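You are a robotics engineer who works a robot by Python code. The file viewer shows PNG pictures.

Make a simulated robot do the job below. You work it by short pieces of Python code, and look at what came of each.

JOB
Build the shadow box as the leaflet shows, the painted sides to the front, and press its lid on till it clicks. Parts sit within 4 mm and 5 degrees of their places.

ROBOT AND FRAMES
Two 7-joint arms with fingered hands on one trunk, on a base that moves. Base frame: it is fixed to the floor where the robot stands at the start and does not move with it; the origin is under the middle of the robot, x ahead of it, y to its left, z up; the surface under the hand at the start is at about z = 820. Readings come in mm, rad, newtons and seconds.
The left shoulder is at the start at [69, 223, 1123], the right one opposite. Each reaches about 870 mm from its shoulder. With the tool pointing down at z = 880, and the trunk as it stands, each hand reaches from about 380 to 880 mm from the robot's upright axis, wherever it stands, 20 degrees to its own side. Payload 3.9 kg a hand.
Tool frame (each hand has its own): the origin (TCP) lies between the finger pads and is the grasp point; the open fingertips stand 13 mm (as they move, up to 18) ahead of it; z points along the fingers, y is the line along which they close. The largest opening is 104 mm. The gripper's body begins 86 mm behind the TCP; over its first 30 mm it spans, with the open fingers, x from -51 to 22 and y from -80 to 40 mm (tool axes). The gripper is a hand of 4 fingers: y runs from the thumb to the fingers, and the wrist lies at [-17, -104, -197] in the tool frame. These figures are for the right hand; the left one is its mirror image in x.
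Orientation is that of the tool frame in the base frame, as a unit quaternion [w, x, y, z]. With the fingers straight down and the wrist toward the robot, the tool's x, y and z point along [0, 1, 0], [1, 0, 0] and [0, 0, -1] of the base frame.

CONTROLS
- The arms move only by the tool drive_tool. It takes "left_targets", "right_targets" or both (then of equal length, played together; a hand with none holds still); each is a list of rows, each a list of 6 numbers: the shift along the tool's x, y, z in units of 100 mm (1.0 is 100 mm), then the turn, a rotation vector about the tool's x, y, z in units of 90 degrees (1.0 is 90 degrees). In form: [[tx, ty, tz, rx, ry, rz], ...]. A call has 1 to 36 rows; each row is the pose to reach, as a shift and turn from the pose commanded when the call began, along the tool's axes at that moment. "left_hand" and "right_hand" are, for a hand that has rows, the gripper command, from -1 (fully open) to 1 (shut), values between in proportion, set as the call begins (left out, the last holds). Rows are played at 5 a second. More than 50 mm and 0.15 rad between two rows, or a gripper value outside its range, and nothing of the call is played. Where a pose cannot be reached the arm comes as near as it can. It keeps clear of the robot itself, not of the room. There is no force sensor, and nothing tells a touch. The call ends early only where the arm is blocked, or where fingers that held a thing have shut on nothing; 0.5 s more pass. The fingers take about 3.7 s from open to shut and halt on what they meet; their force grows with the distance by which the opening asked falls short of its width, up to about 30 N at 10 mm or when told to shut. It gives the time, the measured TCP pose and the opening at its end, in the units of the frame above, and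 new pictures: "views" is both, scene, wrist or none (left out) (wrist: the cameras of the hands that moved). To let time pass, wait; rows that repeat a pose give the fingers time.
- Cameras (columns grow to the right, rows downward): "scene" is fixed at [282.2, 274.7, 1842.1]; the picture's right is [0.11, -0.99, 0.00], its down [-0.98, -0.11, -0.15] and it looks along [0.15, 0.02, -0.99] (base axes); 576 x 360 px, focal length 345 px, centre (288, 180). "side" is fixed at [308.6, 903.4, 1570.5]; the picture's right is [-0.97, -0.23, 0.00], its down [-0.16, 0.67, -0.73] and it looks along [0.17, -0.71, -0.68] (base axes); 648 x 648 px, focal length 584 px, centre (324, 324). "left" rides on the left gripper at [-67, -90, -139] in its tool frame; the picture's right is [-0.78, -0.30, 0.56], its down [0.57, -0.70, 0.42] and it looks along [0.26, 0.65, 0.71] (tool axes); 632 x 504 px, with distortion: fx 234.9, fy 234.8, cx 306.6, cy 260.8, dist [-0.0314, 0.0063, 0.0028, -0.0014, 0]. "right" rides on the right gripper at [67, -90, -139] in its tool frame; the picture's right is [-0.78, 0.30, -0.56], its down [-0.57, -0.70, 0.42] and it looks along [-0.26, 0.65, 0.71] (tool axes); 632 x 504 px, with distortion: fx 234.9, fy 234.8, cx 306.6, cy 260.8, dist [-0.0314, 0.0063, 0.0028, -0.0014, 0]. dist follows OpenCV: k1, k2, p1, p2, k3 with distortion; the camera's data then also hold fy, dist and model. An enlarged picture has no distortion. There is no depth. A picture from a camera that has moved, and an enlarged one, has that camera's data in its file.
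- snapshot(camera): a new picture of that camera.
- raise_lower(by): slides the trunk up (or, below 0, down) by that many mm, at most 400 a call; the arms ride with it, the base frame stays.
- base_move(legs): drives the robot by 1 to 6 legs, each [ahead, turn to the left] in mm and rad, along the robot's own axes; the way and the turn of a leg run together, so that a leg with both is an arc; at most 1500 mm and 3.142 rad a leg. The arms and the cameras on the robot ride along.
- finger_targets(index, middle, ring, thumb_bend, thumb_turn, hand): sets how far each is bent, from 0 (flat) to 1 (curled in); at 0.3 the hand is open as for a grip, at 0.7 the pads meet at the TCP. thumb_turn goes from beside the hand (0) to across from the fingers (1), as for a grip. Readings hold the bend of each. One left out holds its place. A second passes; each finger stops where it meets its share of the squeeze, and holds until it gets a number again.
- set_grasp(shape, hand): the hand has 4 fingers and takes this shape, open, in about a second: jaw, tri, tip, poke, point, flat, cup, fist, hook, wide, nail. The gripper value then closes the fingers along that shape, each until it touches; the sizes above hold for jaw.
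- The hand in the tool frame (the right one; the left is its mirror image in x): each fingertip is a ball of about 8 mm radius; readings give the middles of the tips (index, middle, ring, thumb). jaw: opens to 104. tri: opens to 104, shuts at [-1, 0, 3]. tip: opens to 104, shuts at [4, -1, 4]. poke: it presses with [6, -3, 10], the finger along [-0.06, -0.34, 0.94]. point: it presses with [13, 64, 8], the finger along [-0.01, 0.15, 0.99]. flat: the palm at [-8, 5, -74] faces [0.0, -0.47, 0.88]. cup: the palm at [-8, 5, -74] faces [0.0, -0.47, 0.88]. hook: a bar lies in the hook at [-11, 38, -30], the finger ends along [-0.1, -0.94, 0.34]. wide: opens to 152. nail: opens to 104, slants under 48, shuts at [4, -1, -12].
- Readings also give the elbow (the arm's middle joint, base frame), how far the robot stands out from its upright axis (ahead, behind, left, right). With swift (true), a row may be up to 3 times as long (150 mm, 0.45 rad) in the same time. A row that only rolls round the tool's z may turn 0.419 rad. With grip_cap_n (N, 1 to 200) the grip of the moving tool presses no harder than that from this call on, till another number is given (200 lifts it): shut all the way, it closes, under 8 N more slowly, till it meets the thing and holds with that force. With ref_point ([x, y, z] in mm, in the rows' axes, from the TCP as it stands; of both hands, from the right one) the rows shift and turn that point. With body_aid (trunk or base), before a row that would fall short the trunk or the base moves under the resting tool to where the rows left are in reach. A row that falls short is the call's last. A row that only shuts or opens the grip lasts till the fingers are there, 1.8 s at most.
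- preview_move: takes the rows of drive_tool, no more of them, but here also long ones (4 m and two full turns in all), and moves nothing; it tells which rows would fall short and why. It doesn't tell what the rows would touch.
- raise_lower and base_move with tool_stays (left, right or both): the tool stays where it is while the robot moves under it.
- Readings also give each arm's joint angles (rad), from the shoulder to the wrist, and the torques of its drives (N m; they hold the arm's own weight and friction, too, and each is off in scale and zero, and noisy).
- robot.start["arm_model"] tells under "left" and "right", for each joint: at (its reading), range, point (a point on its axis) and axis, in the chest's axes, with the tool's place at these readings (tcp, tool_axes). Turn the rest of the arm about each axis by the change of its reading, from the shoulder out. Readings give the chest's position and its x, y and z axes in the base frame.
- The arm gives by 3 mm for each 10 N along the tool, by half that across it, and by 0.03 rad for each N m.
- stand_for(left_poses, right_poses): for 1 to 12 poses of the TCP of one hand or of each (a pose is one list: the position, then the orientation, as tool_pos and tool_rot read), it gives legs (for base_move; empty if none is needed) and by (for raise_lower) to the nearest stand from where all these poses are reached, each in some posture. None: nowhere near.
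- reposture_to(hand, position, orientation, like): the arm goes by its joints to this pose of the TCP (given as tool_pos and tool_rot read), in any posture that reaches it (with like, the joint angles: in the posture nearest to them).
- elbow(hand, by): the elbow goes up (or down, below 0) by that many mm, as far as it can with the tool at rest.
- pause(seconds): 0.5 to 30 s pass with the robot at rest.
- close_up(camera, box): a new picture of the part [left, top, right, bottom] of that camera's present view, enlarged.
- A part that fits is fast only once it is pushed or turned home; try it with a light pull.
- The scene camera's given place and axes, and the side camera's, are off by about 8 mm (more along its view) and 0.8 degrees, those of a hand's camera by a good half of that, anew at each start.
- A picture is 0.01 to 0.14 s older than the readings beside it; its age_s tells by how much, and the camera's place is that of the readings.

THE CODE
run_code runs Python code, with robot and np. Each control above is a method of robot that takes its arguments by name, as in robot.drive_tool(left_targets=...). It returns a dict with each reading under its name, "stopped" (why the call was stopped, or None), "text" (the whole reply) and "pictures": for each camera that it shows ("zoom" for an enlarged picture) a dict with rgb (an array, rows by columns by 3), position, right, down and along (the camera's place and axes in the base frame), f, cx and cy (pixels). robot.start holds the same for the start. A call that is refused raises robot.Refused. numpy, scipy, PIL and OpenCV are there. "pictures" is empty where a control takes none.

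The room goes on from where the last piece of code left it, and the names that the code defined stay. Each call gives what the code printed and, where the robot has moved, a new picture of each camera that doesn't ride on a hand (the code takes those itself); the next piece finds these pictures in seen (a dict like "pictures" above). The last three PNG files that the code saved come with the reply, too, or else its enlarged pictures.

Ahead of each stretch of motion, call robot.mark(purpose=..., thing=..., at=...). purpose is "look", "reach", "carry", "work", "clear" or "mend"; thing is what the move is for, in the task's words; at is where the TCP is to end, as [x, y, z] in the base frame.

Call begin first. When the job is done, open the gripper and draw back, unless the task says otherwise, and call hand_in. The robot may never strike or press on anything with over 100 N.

Request:
begin()

```text
The code runs in /workdir/runs/start0.
time: 0.0
left_tool_pos: [370.1, 481.0, 1117.4]
left_tool_rot: [0.0, 0.707, 0.707, 0.0]
left_opening: 103.8
left_shape: jaw
left_bend: [0.3, 0.3, 0.3, 0.3, 0.98]
left_fingertips: [[-12.2, 58.6, 3.6], [10.4, 60.4, 4.3], [35.0, 59.6, 0.1], [0.5, -59.7, 1.6]]
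left_joint angles: [-0.026, 1.098, 0.972, 2.225, 1.415, -1.976, 0.264]
left_joint torques: [6.89, 17.35, 3.96, 1.75, -0.71, 0.3, 0.13]
left_elbow: [80.0, 491.9, 1013.5]
right_tool_pos: [514.6, 64.8, 1146.0]
right_tool_rot: [0.0, 0.707, 0.707, 0.001]
right_opening: 103.6
right_shape: jaw
right_bend: [0.3, 0.3, 0.3, 0.3, 0.98]
right_fingertips: [[12.1, 59.5, 3.0], [-10.7, 59.9, 4.0], [-34.4, 58.3, -0.1], [-0.2, -60.4, 0.9]]
right_joint angles: [1.859, 0.726, -1.08, 1.545, -1.808, 1.669, -1.955]
right_joint torques: [14.2, 7.58, 5.77, -2.87, -0.11, -0.39, 0.09]
right_elbow: [348.6, -281.1, 1262.8]
trunk travel left (down, up): [-576.0, 364.0]
robot x, y, heading: [-1.5, -3.4, -0.002]
stands out: [592.0, 235.0, 559.0, 348.0]
chest position: [-0.7, 0.6, 1122.6]
chest axes: [[1.0, 0.0, -0.0002], [0.0, 1.0, -0.0002], [0.0002, 0.0002, 1.0]]
at 0 s; pictures: scene, side
```

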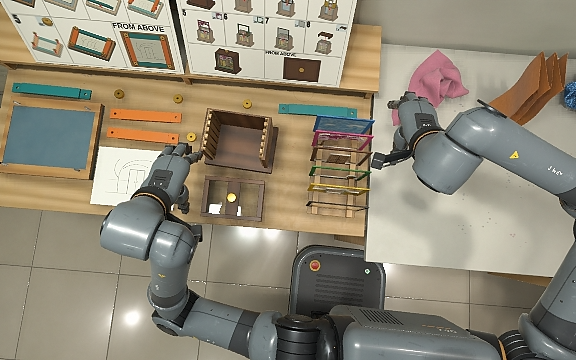

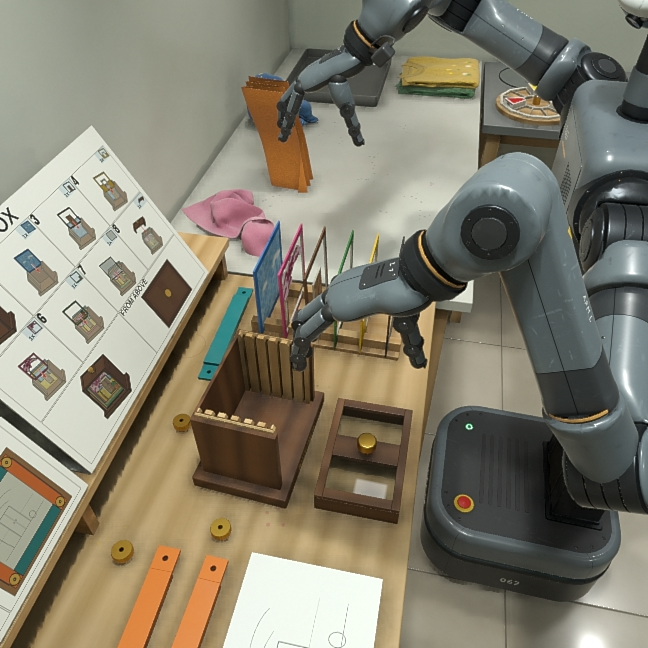

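```python
from PIL import Image
import cv2
def save(p,name):
    Image.fromarray(p['rgb']).save(name)
r=robot.close_up(camera='scene',box=[170,0,370,100]); save(r['pictures']['zoom'],'a.png'); print(r['pictures']['zoom']['rgb'].shape)
r=robot.close_up(camera='side',box=[0,120,220,340]); save(r['pictures']['zoom'],'b.png')
r=robot.close_up(camera='side',box=[0,270,220,490]); save(r['pictures']['zoom'],'c.png')
print(r['text'])
print(robot.start.keys())
print(robot.start['arm_model'])
```

```text
(360, 576, 3)
2.95 times; it has an f, cx and cy of its own
dict_keys(['stopped', 'text', 'time', 'left_tool_pos', 'left_tool_rot', 'left_opening', 'left_shape', 'left_bend', 'left_fingertips', 'left_joint angles', 'left_joint torques', 'left_elbow', 'right_tool_pos', 'right_tool_rot', 'right_opening', 'right_shape', 'right_bend', 'right_fingertips', 'right_joint angles', 'right_joint torques', 'right_elbow', 'trunk travel left (down, up)', 'robot x, y, heading', 'stands out', 'chest position', 'chest axes', 'pictures', 'arm_model'])
{'left': {'at': [-0.02618, 1.09816, 0.97128, 2.2246, 1.41599, -1.97624, 0.26389], 'range': [[-1.15192, 2.96706], [-0.40143, 2.56563], [-2.56563, 2.56563], [0.03491, 2.51327], [-2.86234, 2.86234], [-2.00713, 2.00713], [-3.00197, 3.00197]], 'point': [[69.8, 153.4, 0.1], [69.3, 222.9, 0.1], [67.7, 300.1, -39.3], [81.3, 491.7, -109.9], [142.7, 493.4, -15.0], [264.7, 497.3, 191.4], [297.8, 497.3, 147.5]], 'axis': [[0.0, -0.9553, -0.2957], [0.9997, 0.0078, -0.0249], [0.0182, -0.8904, 0.4548], [0.8148, -0.2504, -0.5229], [-0.471, 0.2398, -0.8489], [-0.2082, -0.9654, -0.1572], [-0.602, -0.0002, 0.7985]], 'slides': [False, False, False, False, False, False, False], 'tcp': [369.2, 480.5, -5.1], 'tool_axes': [[0.0, 1.0, 0.0002], [1.0, 0.0, 0.0002], [0.0002, 0.0002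, -1.0]]}, 'right': {'at': [1.85843, 0.72623, -1.08001, 1.54392, -1.80764, 1.66888, -1.95547], 'range': [[-1.15192, 2.96706], [-0.40143, 2.56563], [-2.56563, 2.56563], [0.03491, 2.51327], [-2.86234, 2.86234], [-2.00713, 2.00713], [-3.00197, 3.00197]], 'point': [[69.8, -153.7, 0.1], [89.5, -215.4, 25.2], [165.3, -243.1, 57.3], [348.4, -279.9, 140.7], [400.3, -189.5, 184.5], [410.2, 47.4, 220.4], [443.3, 47.4, 176.5]], 'axis': [[0.0, -0.9554, 0.2954], [0.2838, -0.2832, -0.9161], [0.8731, -0.3187, 0.369], [-0.4372, -0.1765, 0.8819], [0.2392, 0.9224, 0.3032], [-0.7402, 0.3753, -0.5578], [0.6019, 0.0002, -0.7986]], 'slides': [False, False, False, False, False, False, False], 'tcp': [514.7, 64.3, 23.9], 'tool_axes': [[-0.0002, 1.0, 0.0002], [1.0, 0.0002, 0.0001], [0.0001, 0.0002, -1.0]]}}
at 0 s; pictures: a.png, b.png, c.png
```

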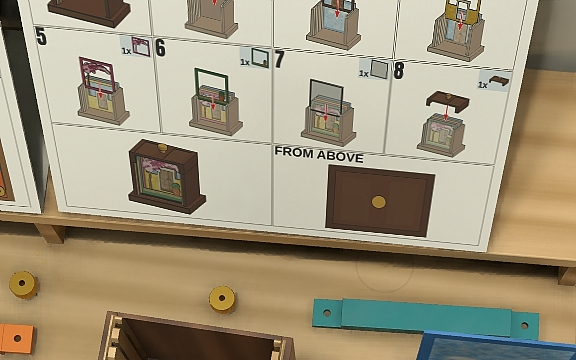

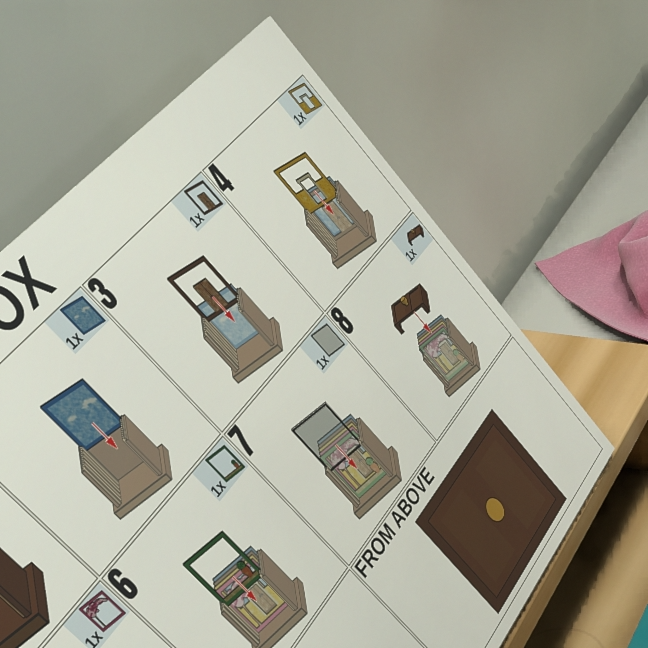

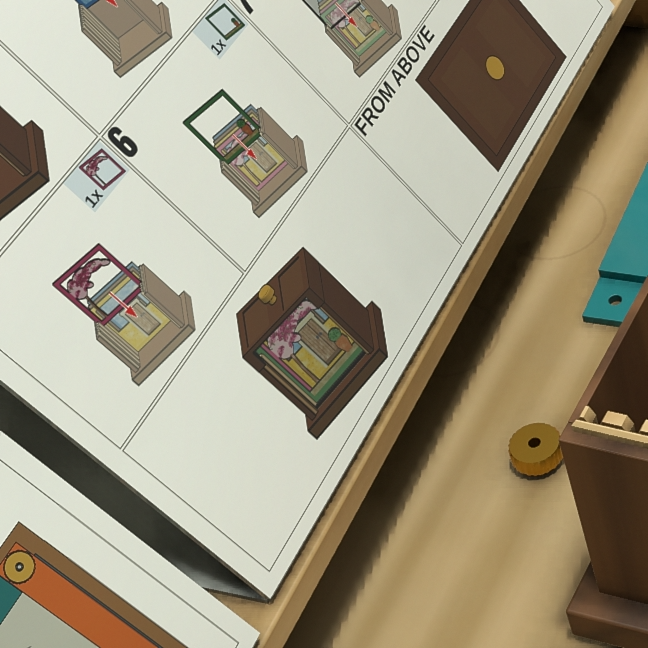

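```python
def zoom(cam,box,name,scale=1):
    r=robot.close_up(camera=cam,box=box); p=r['pictures']['zoom']
    im=Image.fromarray(p['rgb'])
    if scale!=1: im=im.resize((int(im.width*scale),int(im.height*scale)),Image.LANCZOS)
    im.save(name); return p
z1=zoom('scene',[250,105,430,225],'a.png',2)
z2=zoom('scene',[150,100,342,230],'b.png',2)
z3=zoom('side',[230,200,420,390],'c.png',1.5)
for z in (z1,z2,z3): print({k:v for k,v in z.items() if k!='rgb'})
```

```text
{'position': array([ 282.2,  274.7, 1842.1]), 'right': array([ 0.114 , -0.9935,  0.    ]), 'down': array([-0.9819, -0.1127, -0.152 ]), 'along': array([ 0.151 ,  0.0173, -0.9884]), 'f': 1034.8, 'cx': 132.0, 'cy': 225.0, 'age_s': 0.067}
{'position': array([ 282.2,  274.7, 1842.1]), 'right': array([ 0.114 , -0.9935,  0.    ]), 'down': array([-0.9819, -0.1127, -0.152 ]), 'along': array([ 0.151 ,  0.0173, -0.9884]), 'f': 955.2, 'cx': 404.3, 'cy': 221.5, 'age_s': 0.067}
{'position': array([ 308.6,  903.4, 1570.5]), 'right': array([-0.9728, -0.2315,  0.    ]), 'down': array([-0.1583,  0.6651, -0.7298]), 'along': array([ 0.169 , -0.71  , -0.6837]), 'f': 1992.7, 'cx': 320.6, 'cy': 422.9, 'age_s': 0.072}
at 0 s; pictures: a.png, b.png, c.png
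```

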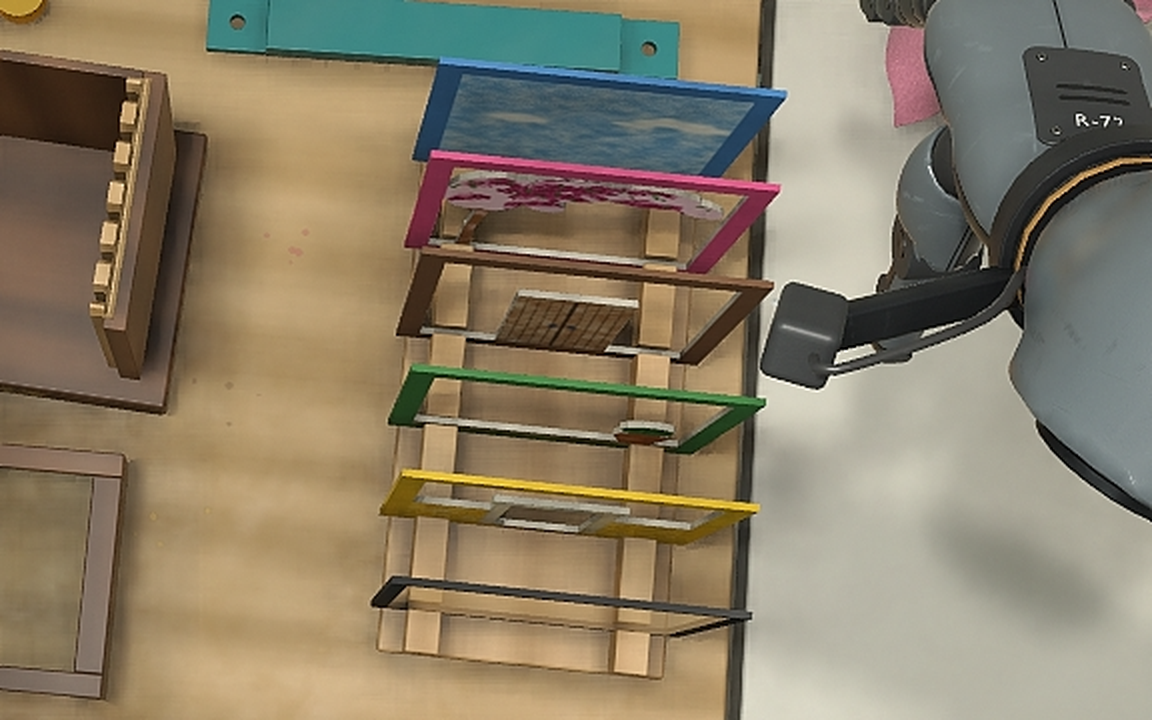

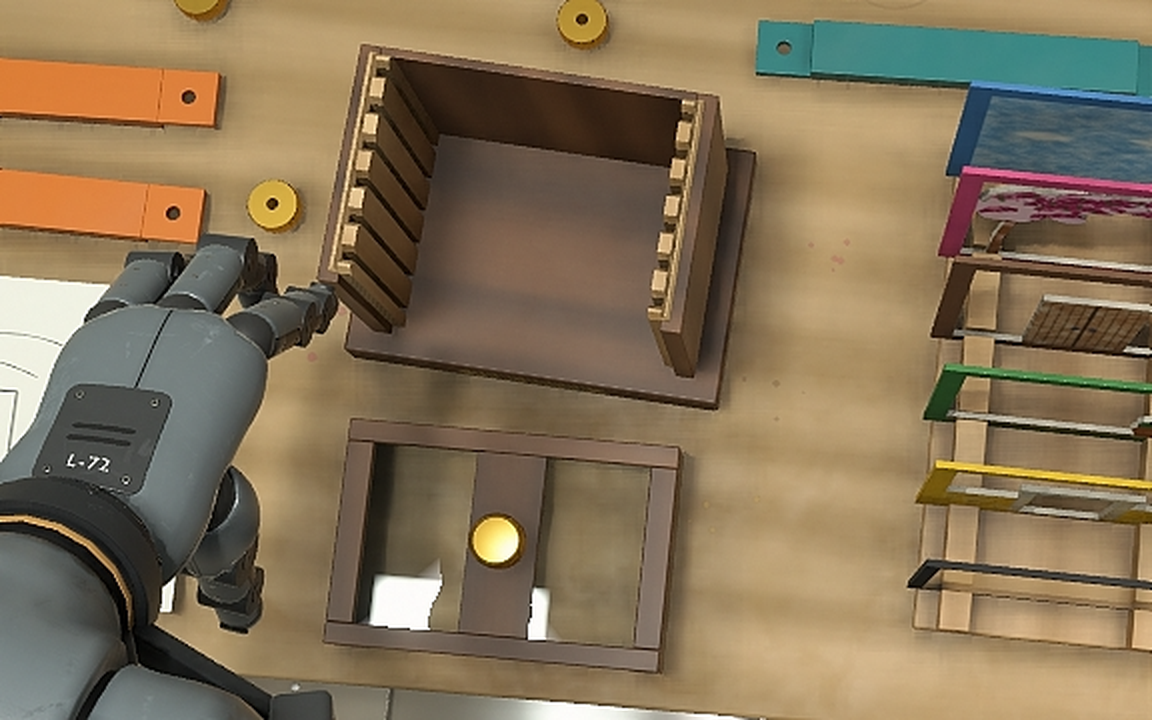

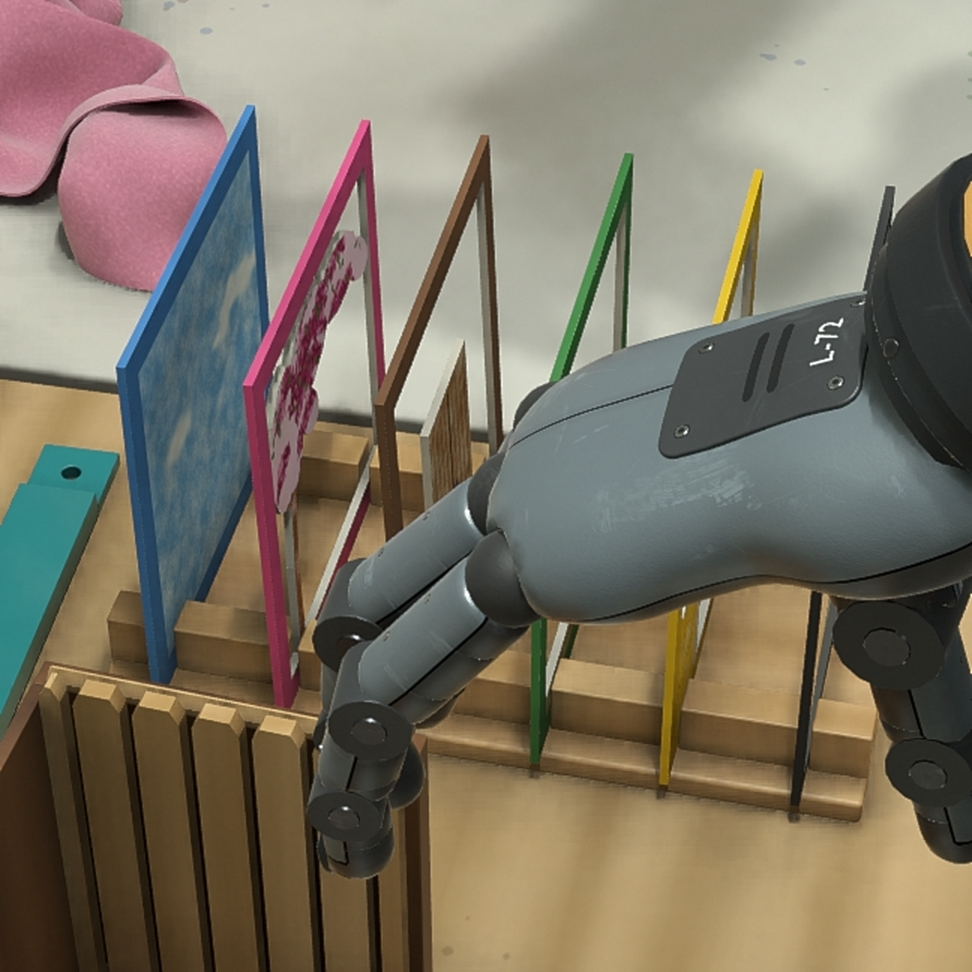

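```python
z4=zoom('side',[180,320,370,510],'a.png',1.6)
z5=zoom('side',[300,390,440,530],'b.png',1.5)
z6=zoom('scene',[192,103,300,178],'c.png',2)
for z in (z4,z5,z6): print({k:v for k,v in z.items() if k in('f','cx','cy')},z['rgb'].shape)
```

```text
{'f': 1992.7, 'cx': 491.1, 'cy': 13.6} (648, 648, 3)
{'f': 2704.4, 'cx': 111.1, 'cy': -305.5} (648, 648, 3)
{'f': 1655.6, 'cx': 489.6, 'cy': 369.6} (360, 576, 3)
at 0 s; pictures: a.png, b.png, c.png
```

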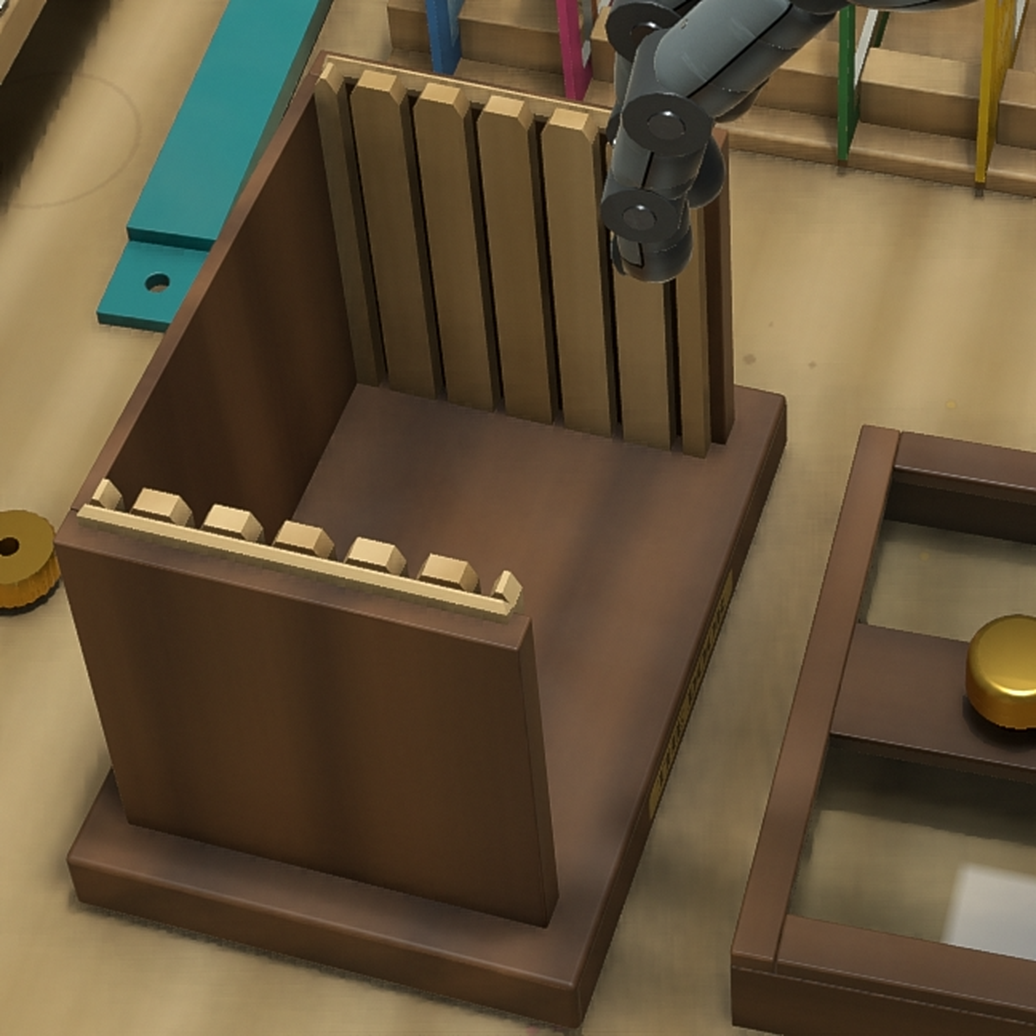

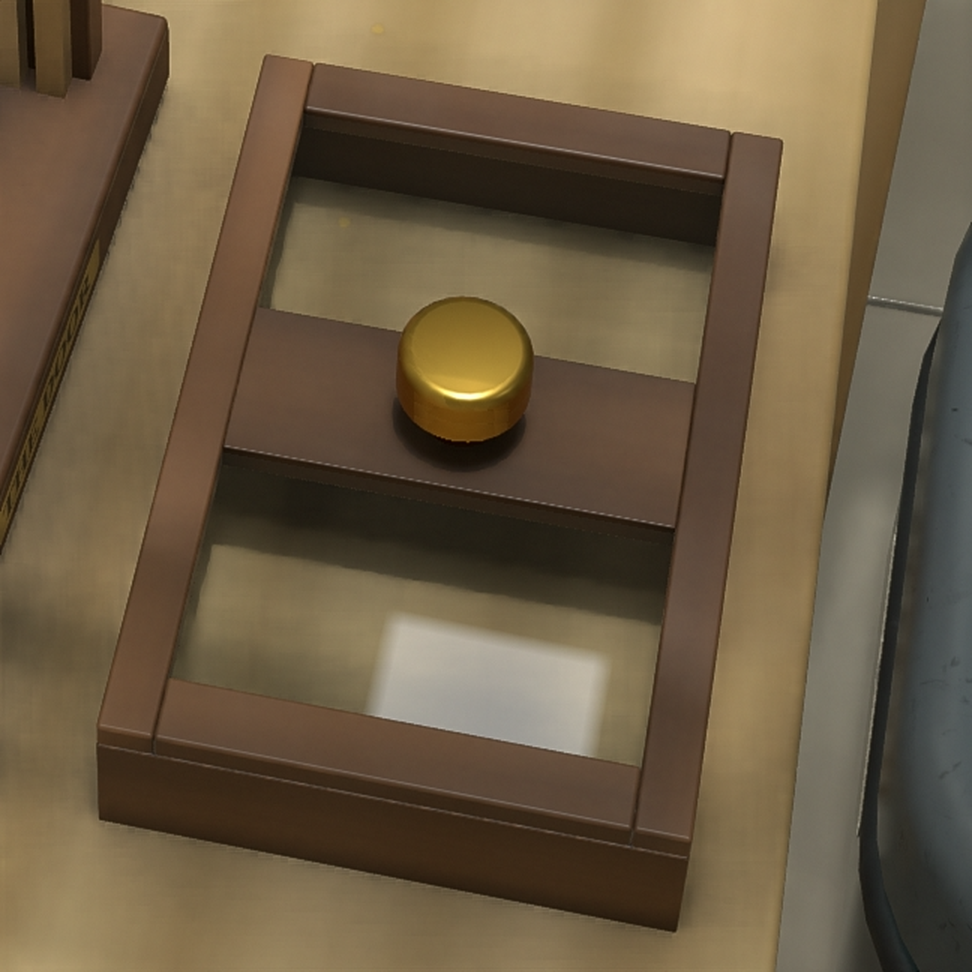

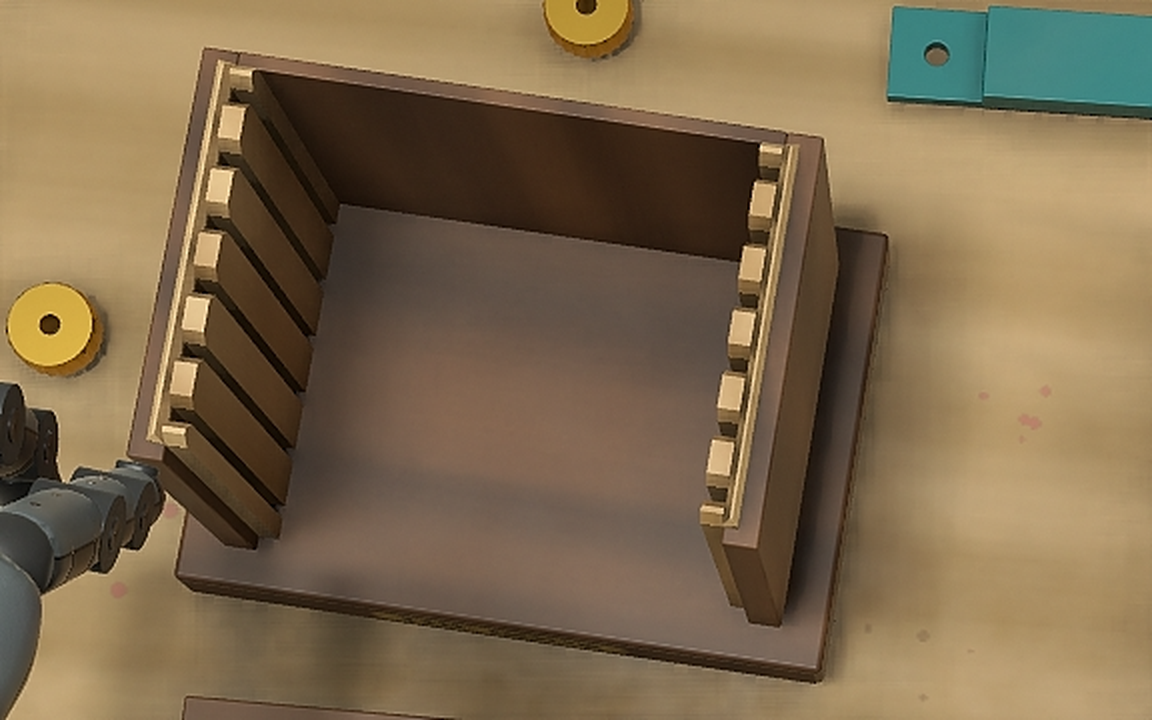

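```python
L0=robot.snapshot(camera='left')['pictures']['left']; R0=robot.snapshot(camera='right')['pictures']['right']
def sv(p,name,s=1):
    im=Image.fromarray(p['rgb'] if isinstance(p,dict) else p)
    if s!=1: im=im.resize((int(im.width*s),int(im.height*s)),Image.LANCZOS)
    im.save(name)
sv(L0,'a.png',2); sv(R0,'b.png',2)
for z in (L0,R0): print({k:v for k,v in z.items() if k!='rgb'})
```

```text
{'position': array([ 279.2,  413.8, 1257.7]), 'right': array([-0.2961, -0.7756, -0.5575]), 'down': array([-0.7001,  0.5733, -0.4258]), 'along': array([ 0.6497,  0.2642, -0.7128]), 'f': 234.9, 'cx': 306.6, 'cy': 260.8, 'fy': 234.8, 'dist': array([-0.0314,  0.0063,  0.0028, -0.0014,  0.    ]), 'model': 'radial', 'age_s': 0.034}
{'position': array([ 425.2,  132.3, 1284.5]), 'right': array([ 0.2965, -0.7758,  0.557 ]), 'down': array([-0.7012, -0.5728, -0.4245]), 'along': array([ 0.6483, -0.2646, -0.7139]), 'f': 234.9, 'cx': 306.6, 'cy': 260.8, 'fy': 234.8, 'dist': array([-0.0314,  0.0063,  0.0028, -0.0014,  0.    ]), 'model': 'radial', 'age_s': 0.041}
at 0 s; pictures: a.png, b.png
```

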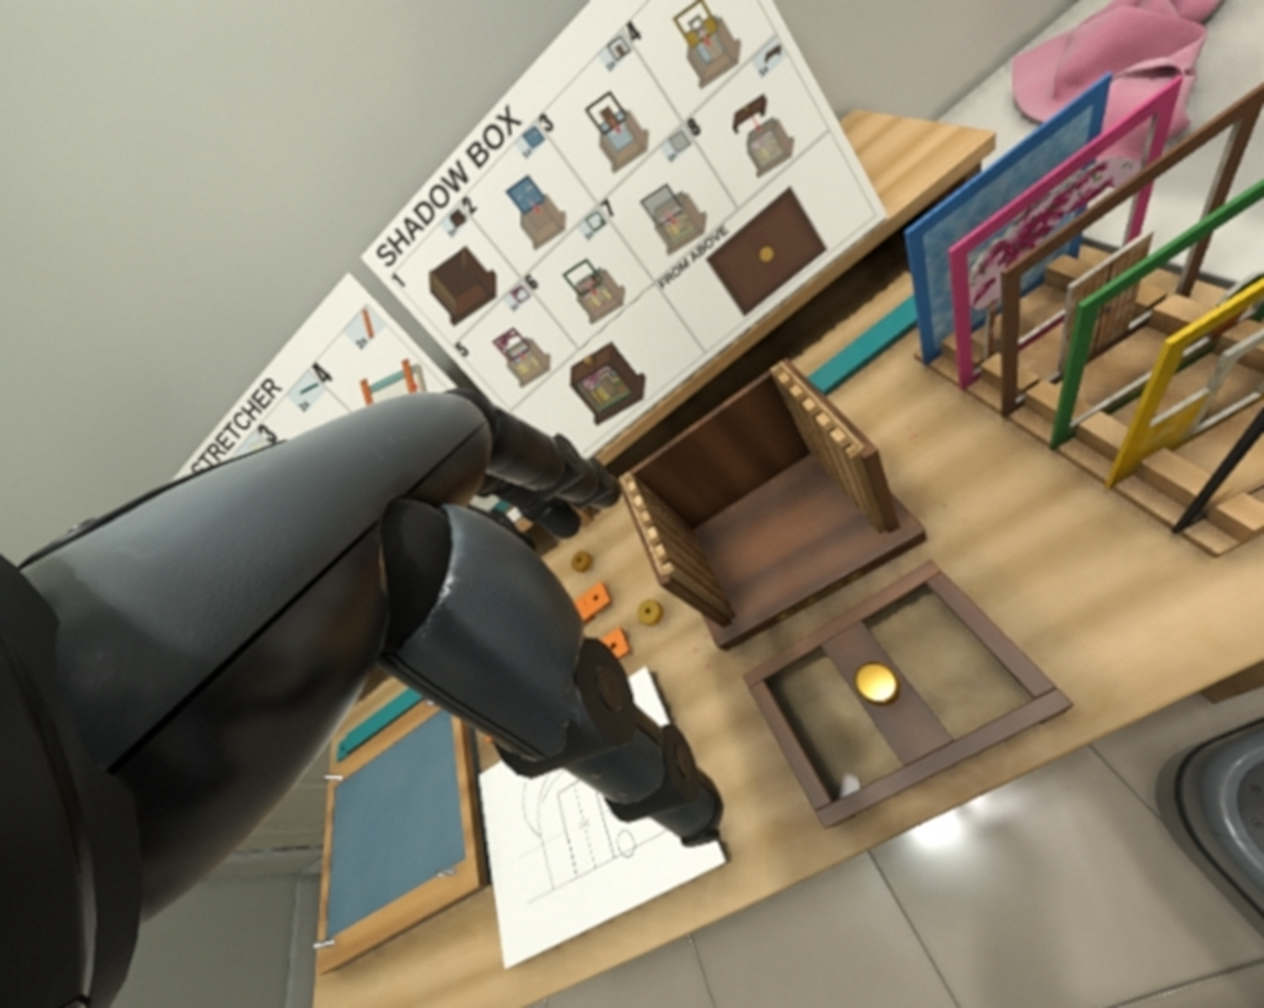

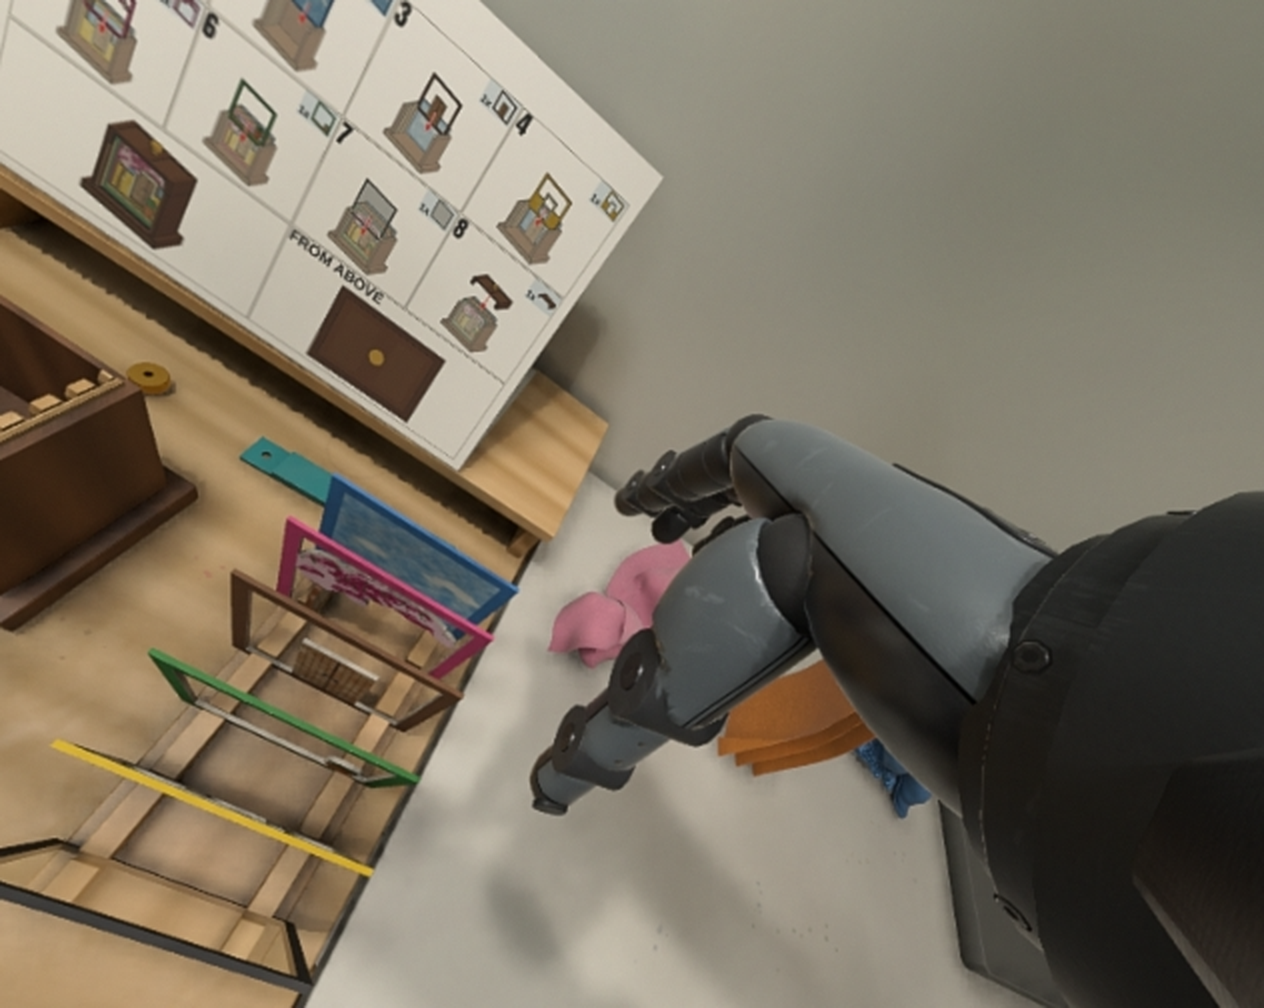

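```python
zl=zoom('left',[190,0,420,220],'a.png',2)
print({k:v for k,v in zl.items() if k!='rgb'},zl['rgb'].shape)
z=zoom('scene',[185,5,281,80],'b.png',2)
z=zoom('scene',[262,5,358,80],'c.png',2)
```

```text
{'position': array([ 279.2,  413.8, 1257.7]), 'right': array([-0.2961, -0.7756, -0.5575]), 'down': array([-0.7001,  0.5733, -0.4258]), 'along': array([ 0.6497,  0.2642, -0.7128]), 'f': 509.2, 'cx': 317.9, 'cy': 593.0, 'age_s': 0.034} (504, 632, 3)
at 0 s; pictures: a.png, b.png, c.png
```

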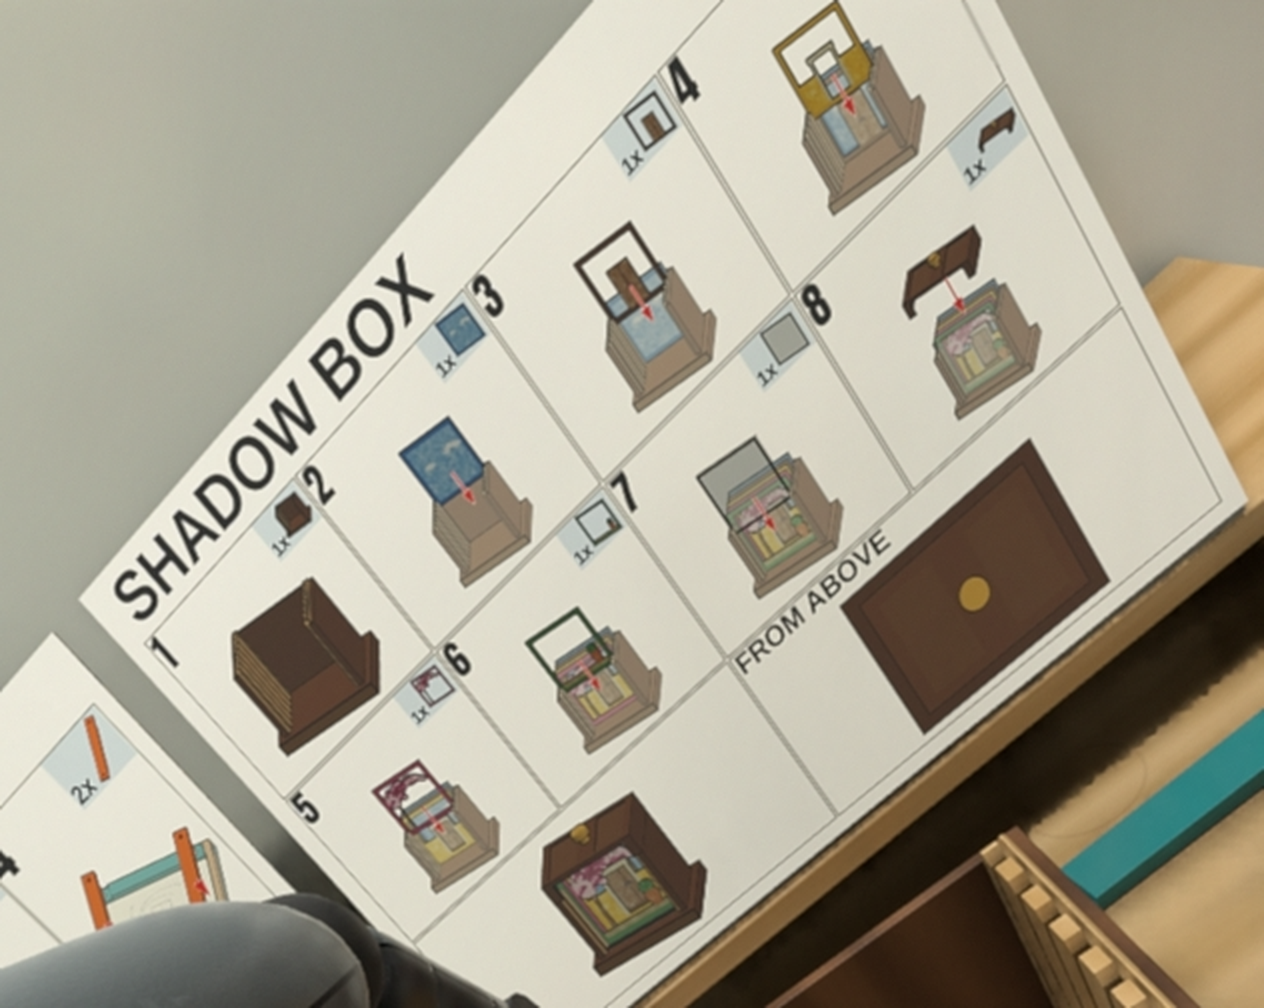

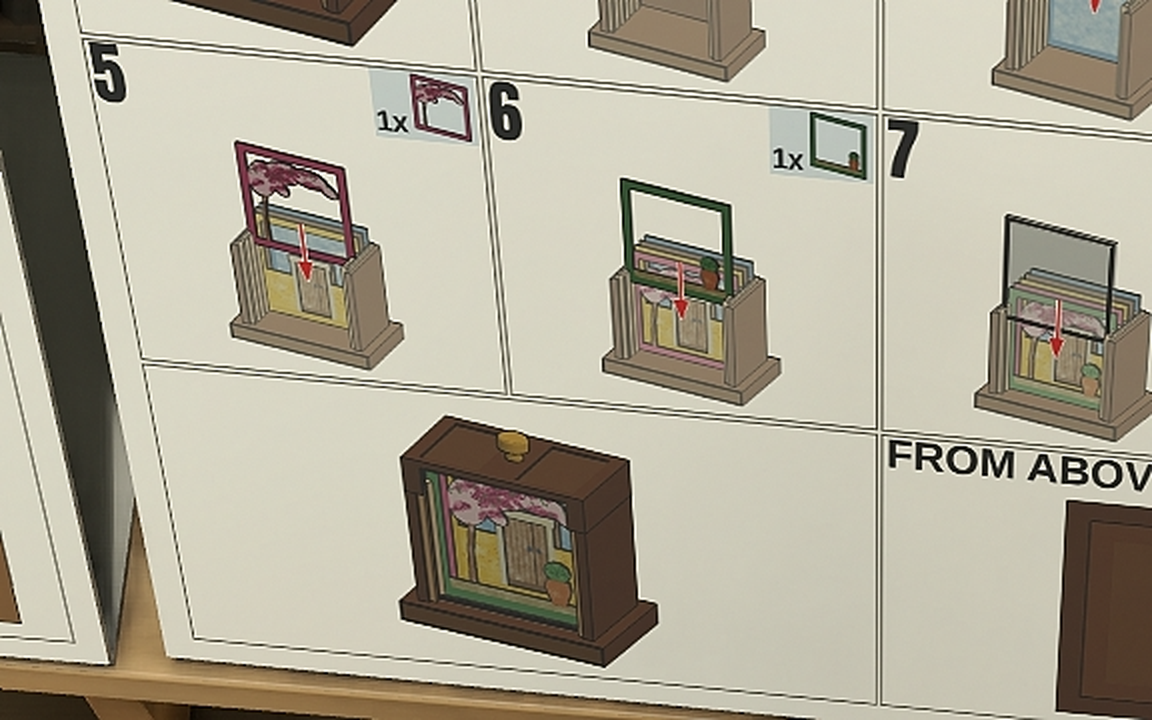

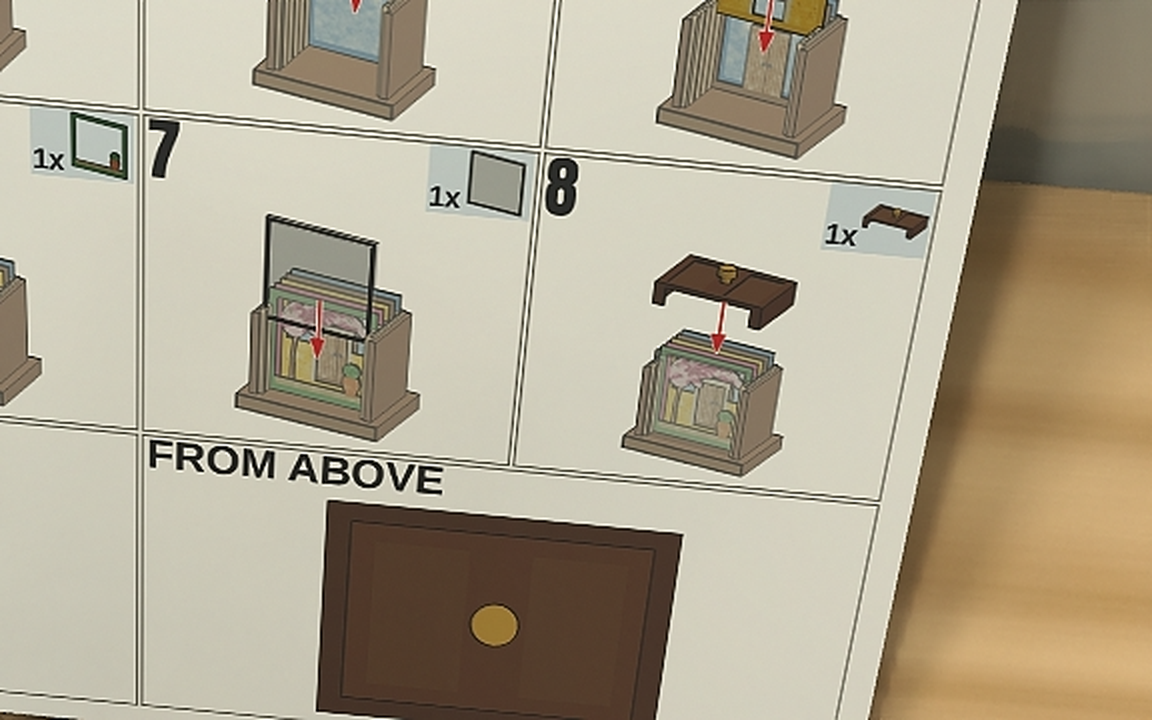

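```python
import time, pickle
from scipy.spatial.transform import Rotation as Rot
SZ={'scene':(576,360),'side':(648,648),'left':(632,504),'right':(632,504)}
F0={'scene':345.,'side':584.,'left':234.9,'right':234.9}
def mosaic(cam,box,K=5):
    W,H=SZ[cam]; tw,th=W/K,H/K
    nx=max(1,int(np.ceil((box[2]-box[0]-tw)/(tw*0.88)))+1); ny=max(1,int(np.ceil((box[3]-box[1]-th)/(th*0.88)))+1)
    xs=np.linspace(box[0],box[2]-tw,nx) if nx>1 else [(box[0]+box[2]-tw)/2]
    ys=np.linspace(box[1],box[3]-th,ny) if ny>1 else [(box[1]+box[3]-th)/2]
    tiles=[]
    for y in ys:
        for x in xs:
            x=min(max(x,0),W-tw); y=min(max(y,0),H-th)
            b=[int(round(x)),int(round(y)),int(round(x+tw)),int(round(y+th))]
            tiles.append(robot.close_up(camera=cam,box=b)['pictures']['zoom'])
    f=F0[cam]*K
    x0=min((0-t['cx'])/t['f'] for t in tiles); x1=max((W-t['cx'])/t['f'] for t in tiles)
    y0=min((0-t['cy'])/t['f'] for t in tiles); y1=max((H-t['cy'])/t['f'] for t in tiles)
    cx=-x0*f; cy=-y0*f; MW=int((x1-x0)*f); MH=int((y1-y0)*f)
    acc=np.zeros((MH,MW,3),np.float32); ws=np.zeros((MH,MW),np.float32)
    wy=np.minimum(np.arange(H)+.1,H-1-np.arange(H)+.1); wx=np.minimum(np.arange(W)+.1,W-1-np.arange(W)+.1)
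    w0=np.outer(np.minimum(wy,30),np.minimum(wx,30)).astype(np.float32)
    for t in tiles:
        s=f/t['f']
        # continuous coords: pixel centre = index+0.5
        A=np.array([[s,0,(0.5-t['cx'])*s+cx-0.5],[0,s,(0.5-t['cy'])*s+cy-0.5]])
        w=cv2.warpAffine(w0,A,(MW,MH),flags=cv2.INTER_LINEAR)
        im=cv2.warpAffine(t['rgb'].astype(np.float32),A,(MW,MH),flags=cv2.INTER_CUBIC,borderMode=cv2.BORDER_REPLICATE)
        acc+=im*w[...,None]; ws+=w
    rgb=np.clip(acc/np.maximum(ws,1e-6)[...,None],0,255).astype(np.uint8)
    t=tiles[0]
    return dict(rgb=rgb,f=f,cx=cx,cy=cy,position=np.array(t['position']),right=np.array(t['right']),down=np.array(t['down']),along=np.array(t['along']),cam=cam)
t=time.time()
V={}
V['sc0']=mosaic('scene',[160,80,420,230],5); print(time.time()-t)
V['si0']=mosaic('side',[165,210,435,545],5); print(time.time()-t)
V['l0']=mosaic('left',[270,20,632,430],4); print(time.time()-t)
V['r0']=mosaic('right',[0,140,360,504],4); print(time.time()-t)
for k,v in V.items(): print(k,v['rgb'].shape)
sv(V['sc0'],'a.png'); sv(V['l0'],'b.png'); sv(V['r0'],'c.png')
```

```text
3.4444327354431152
9.572741508483887
16.821747303009033
23.01338005065918
sc0 (752, 1301, 3)
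si0 (1674, 1349, 3)
l0 (1725, 1531, 3)
r0 (1511, 1495, 3)
at 0 s; pictures: a.png, b.png, c.png
```

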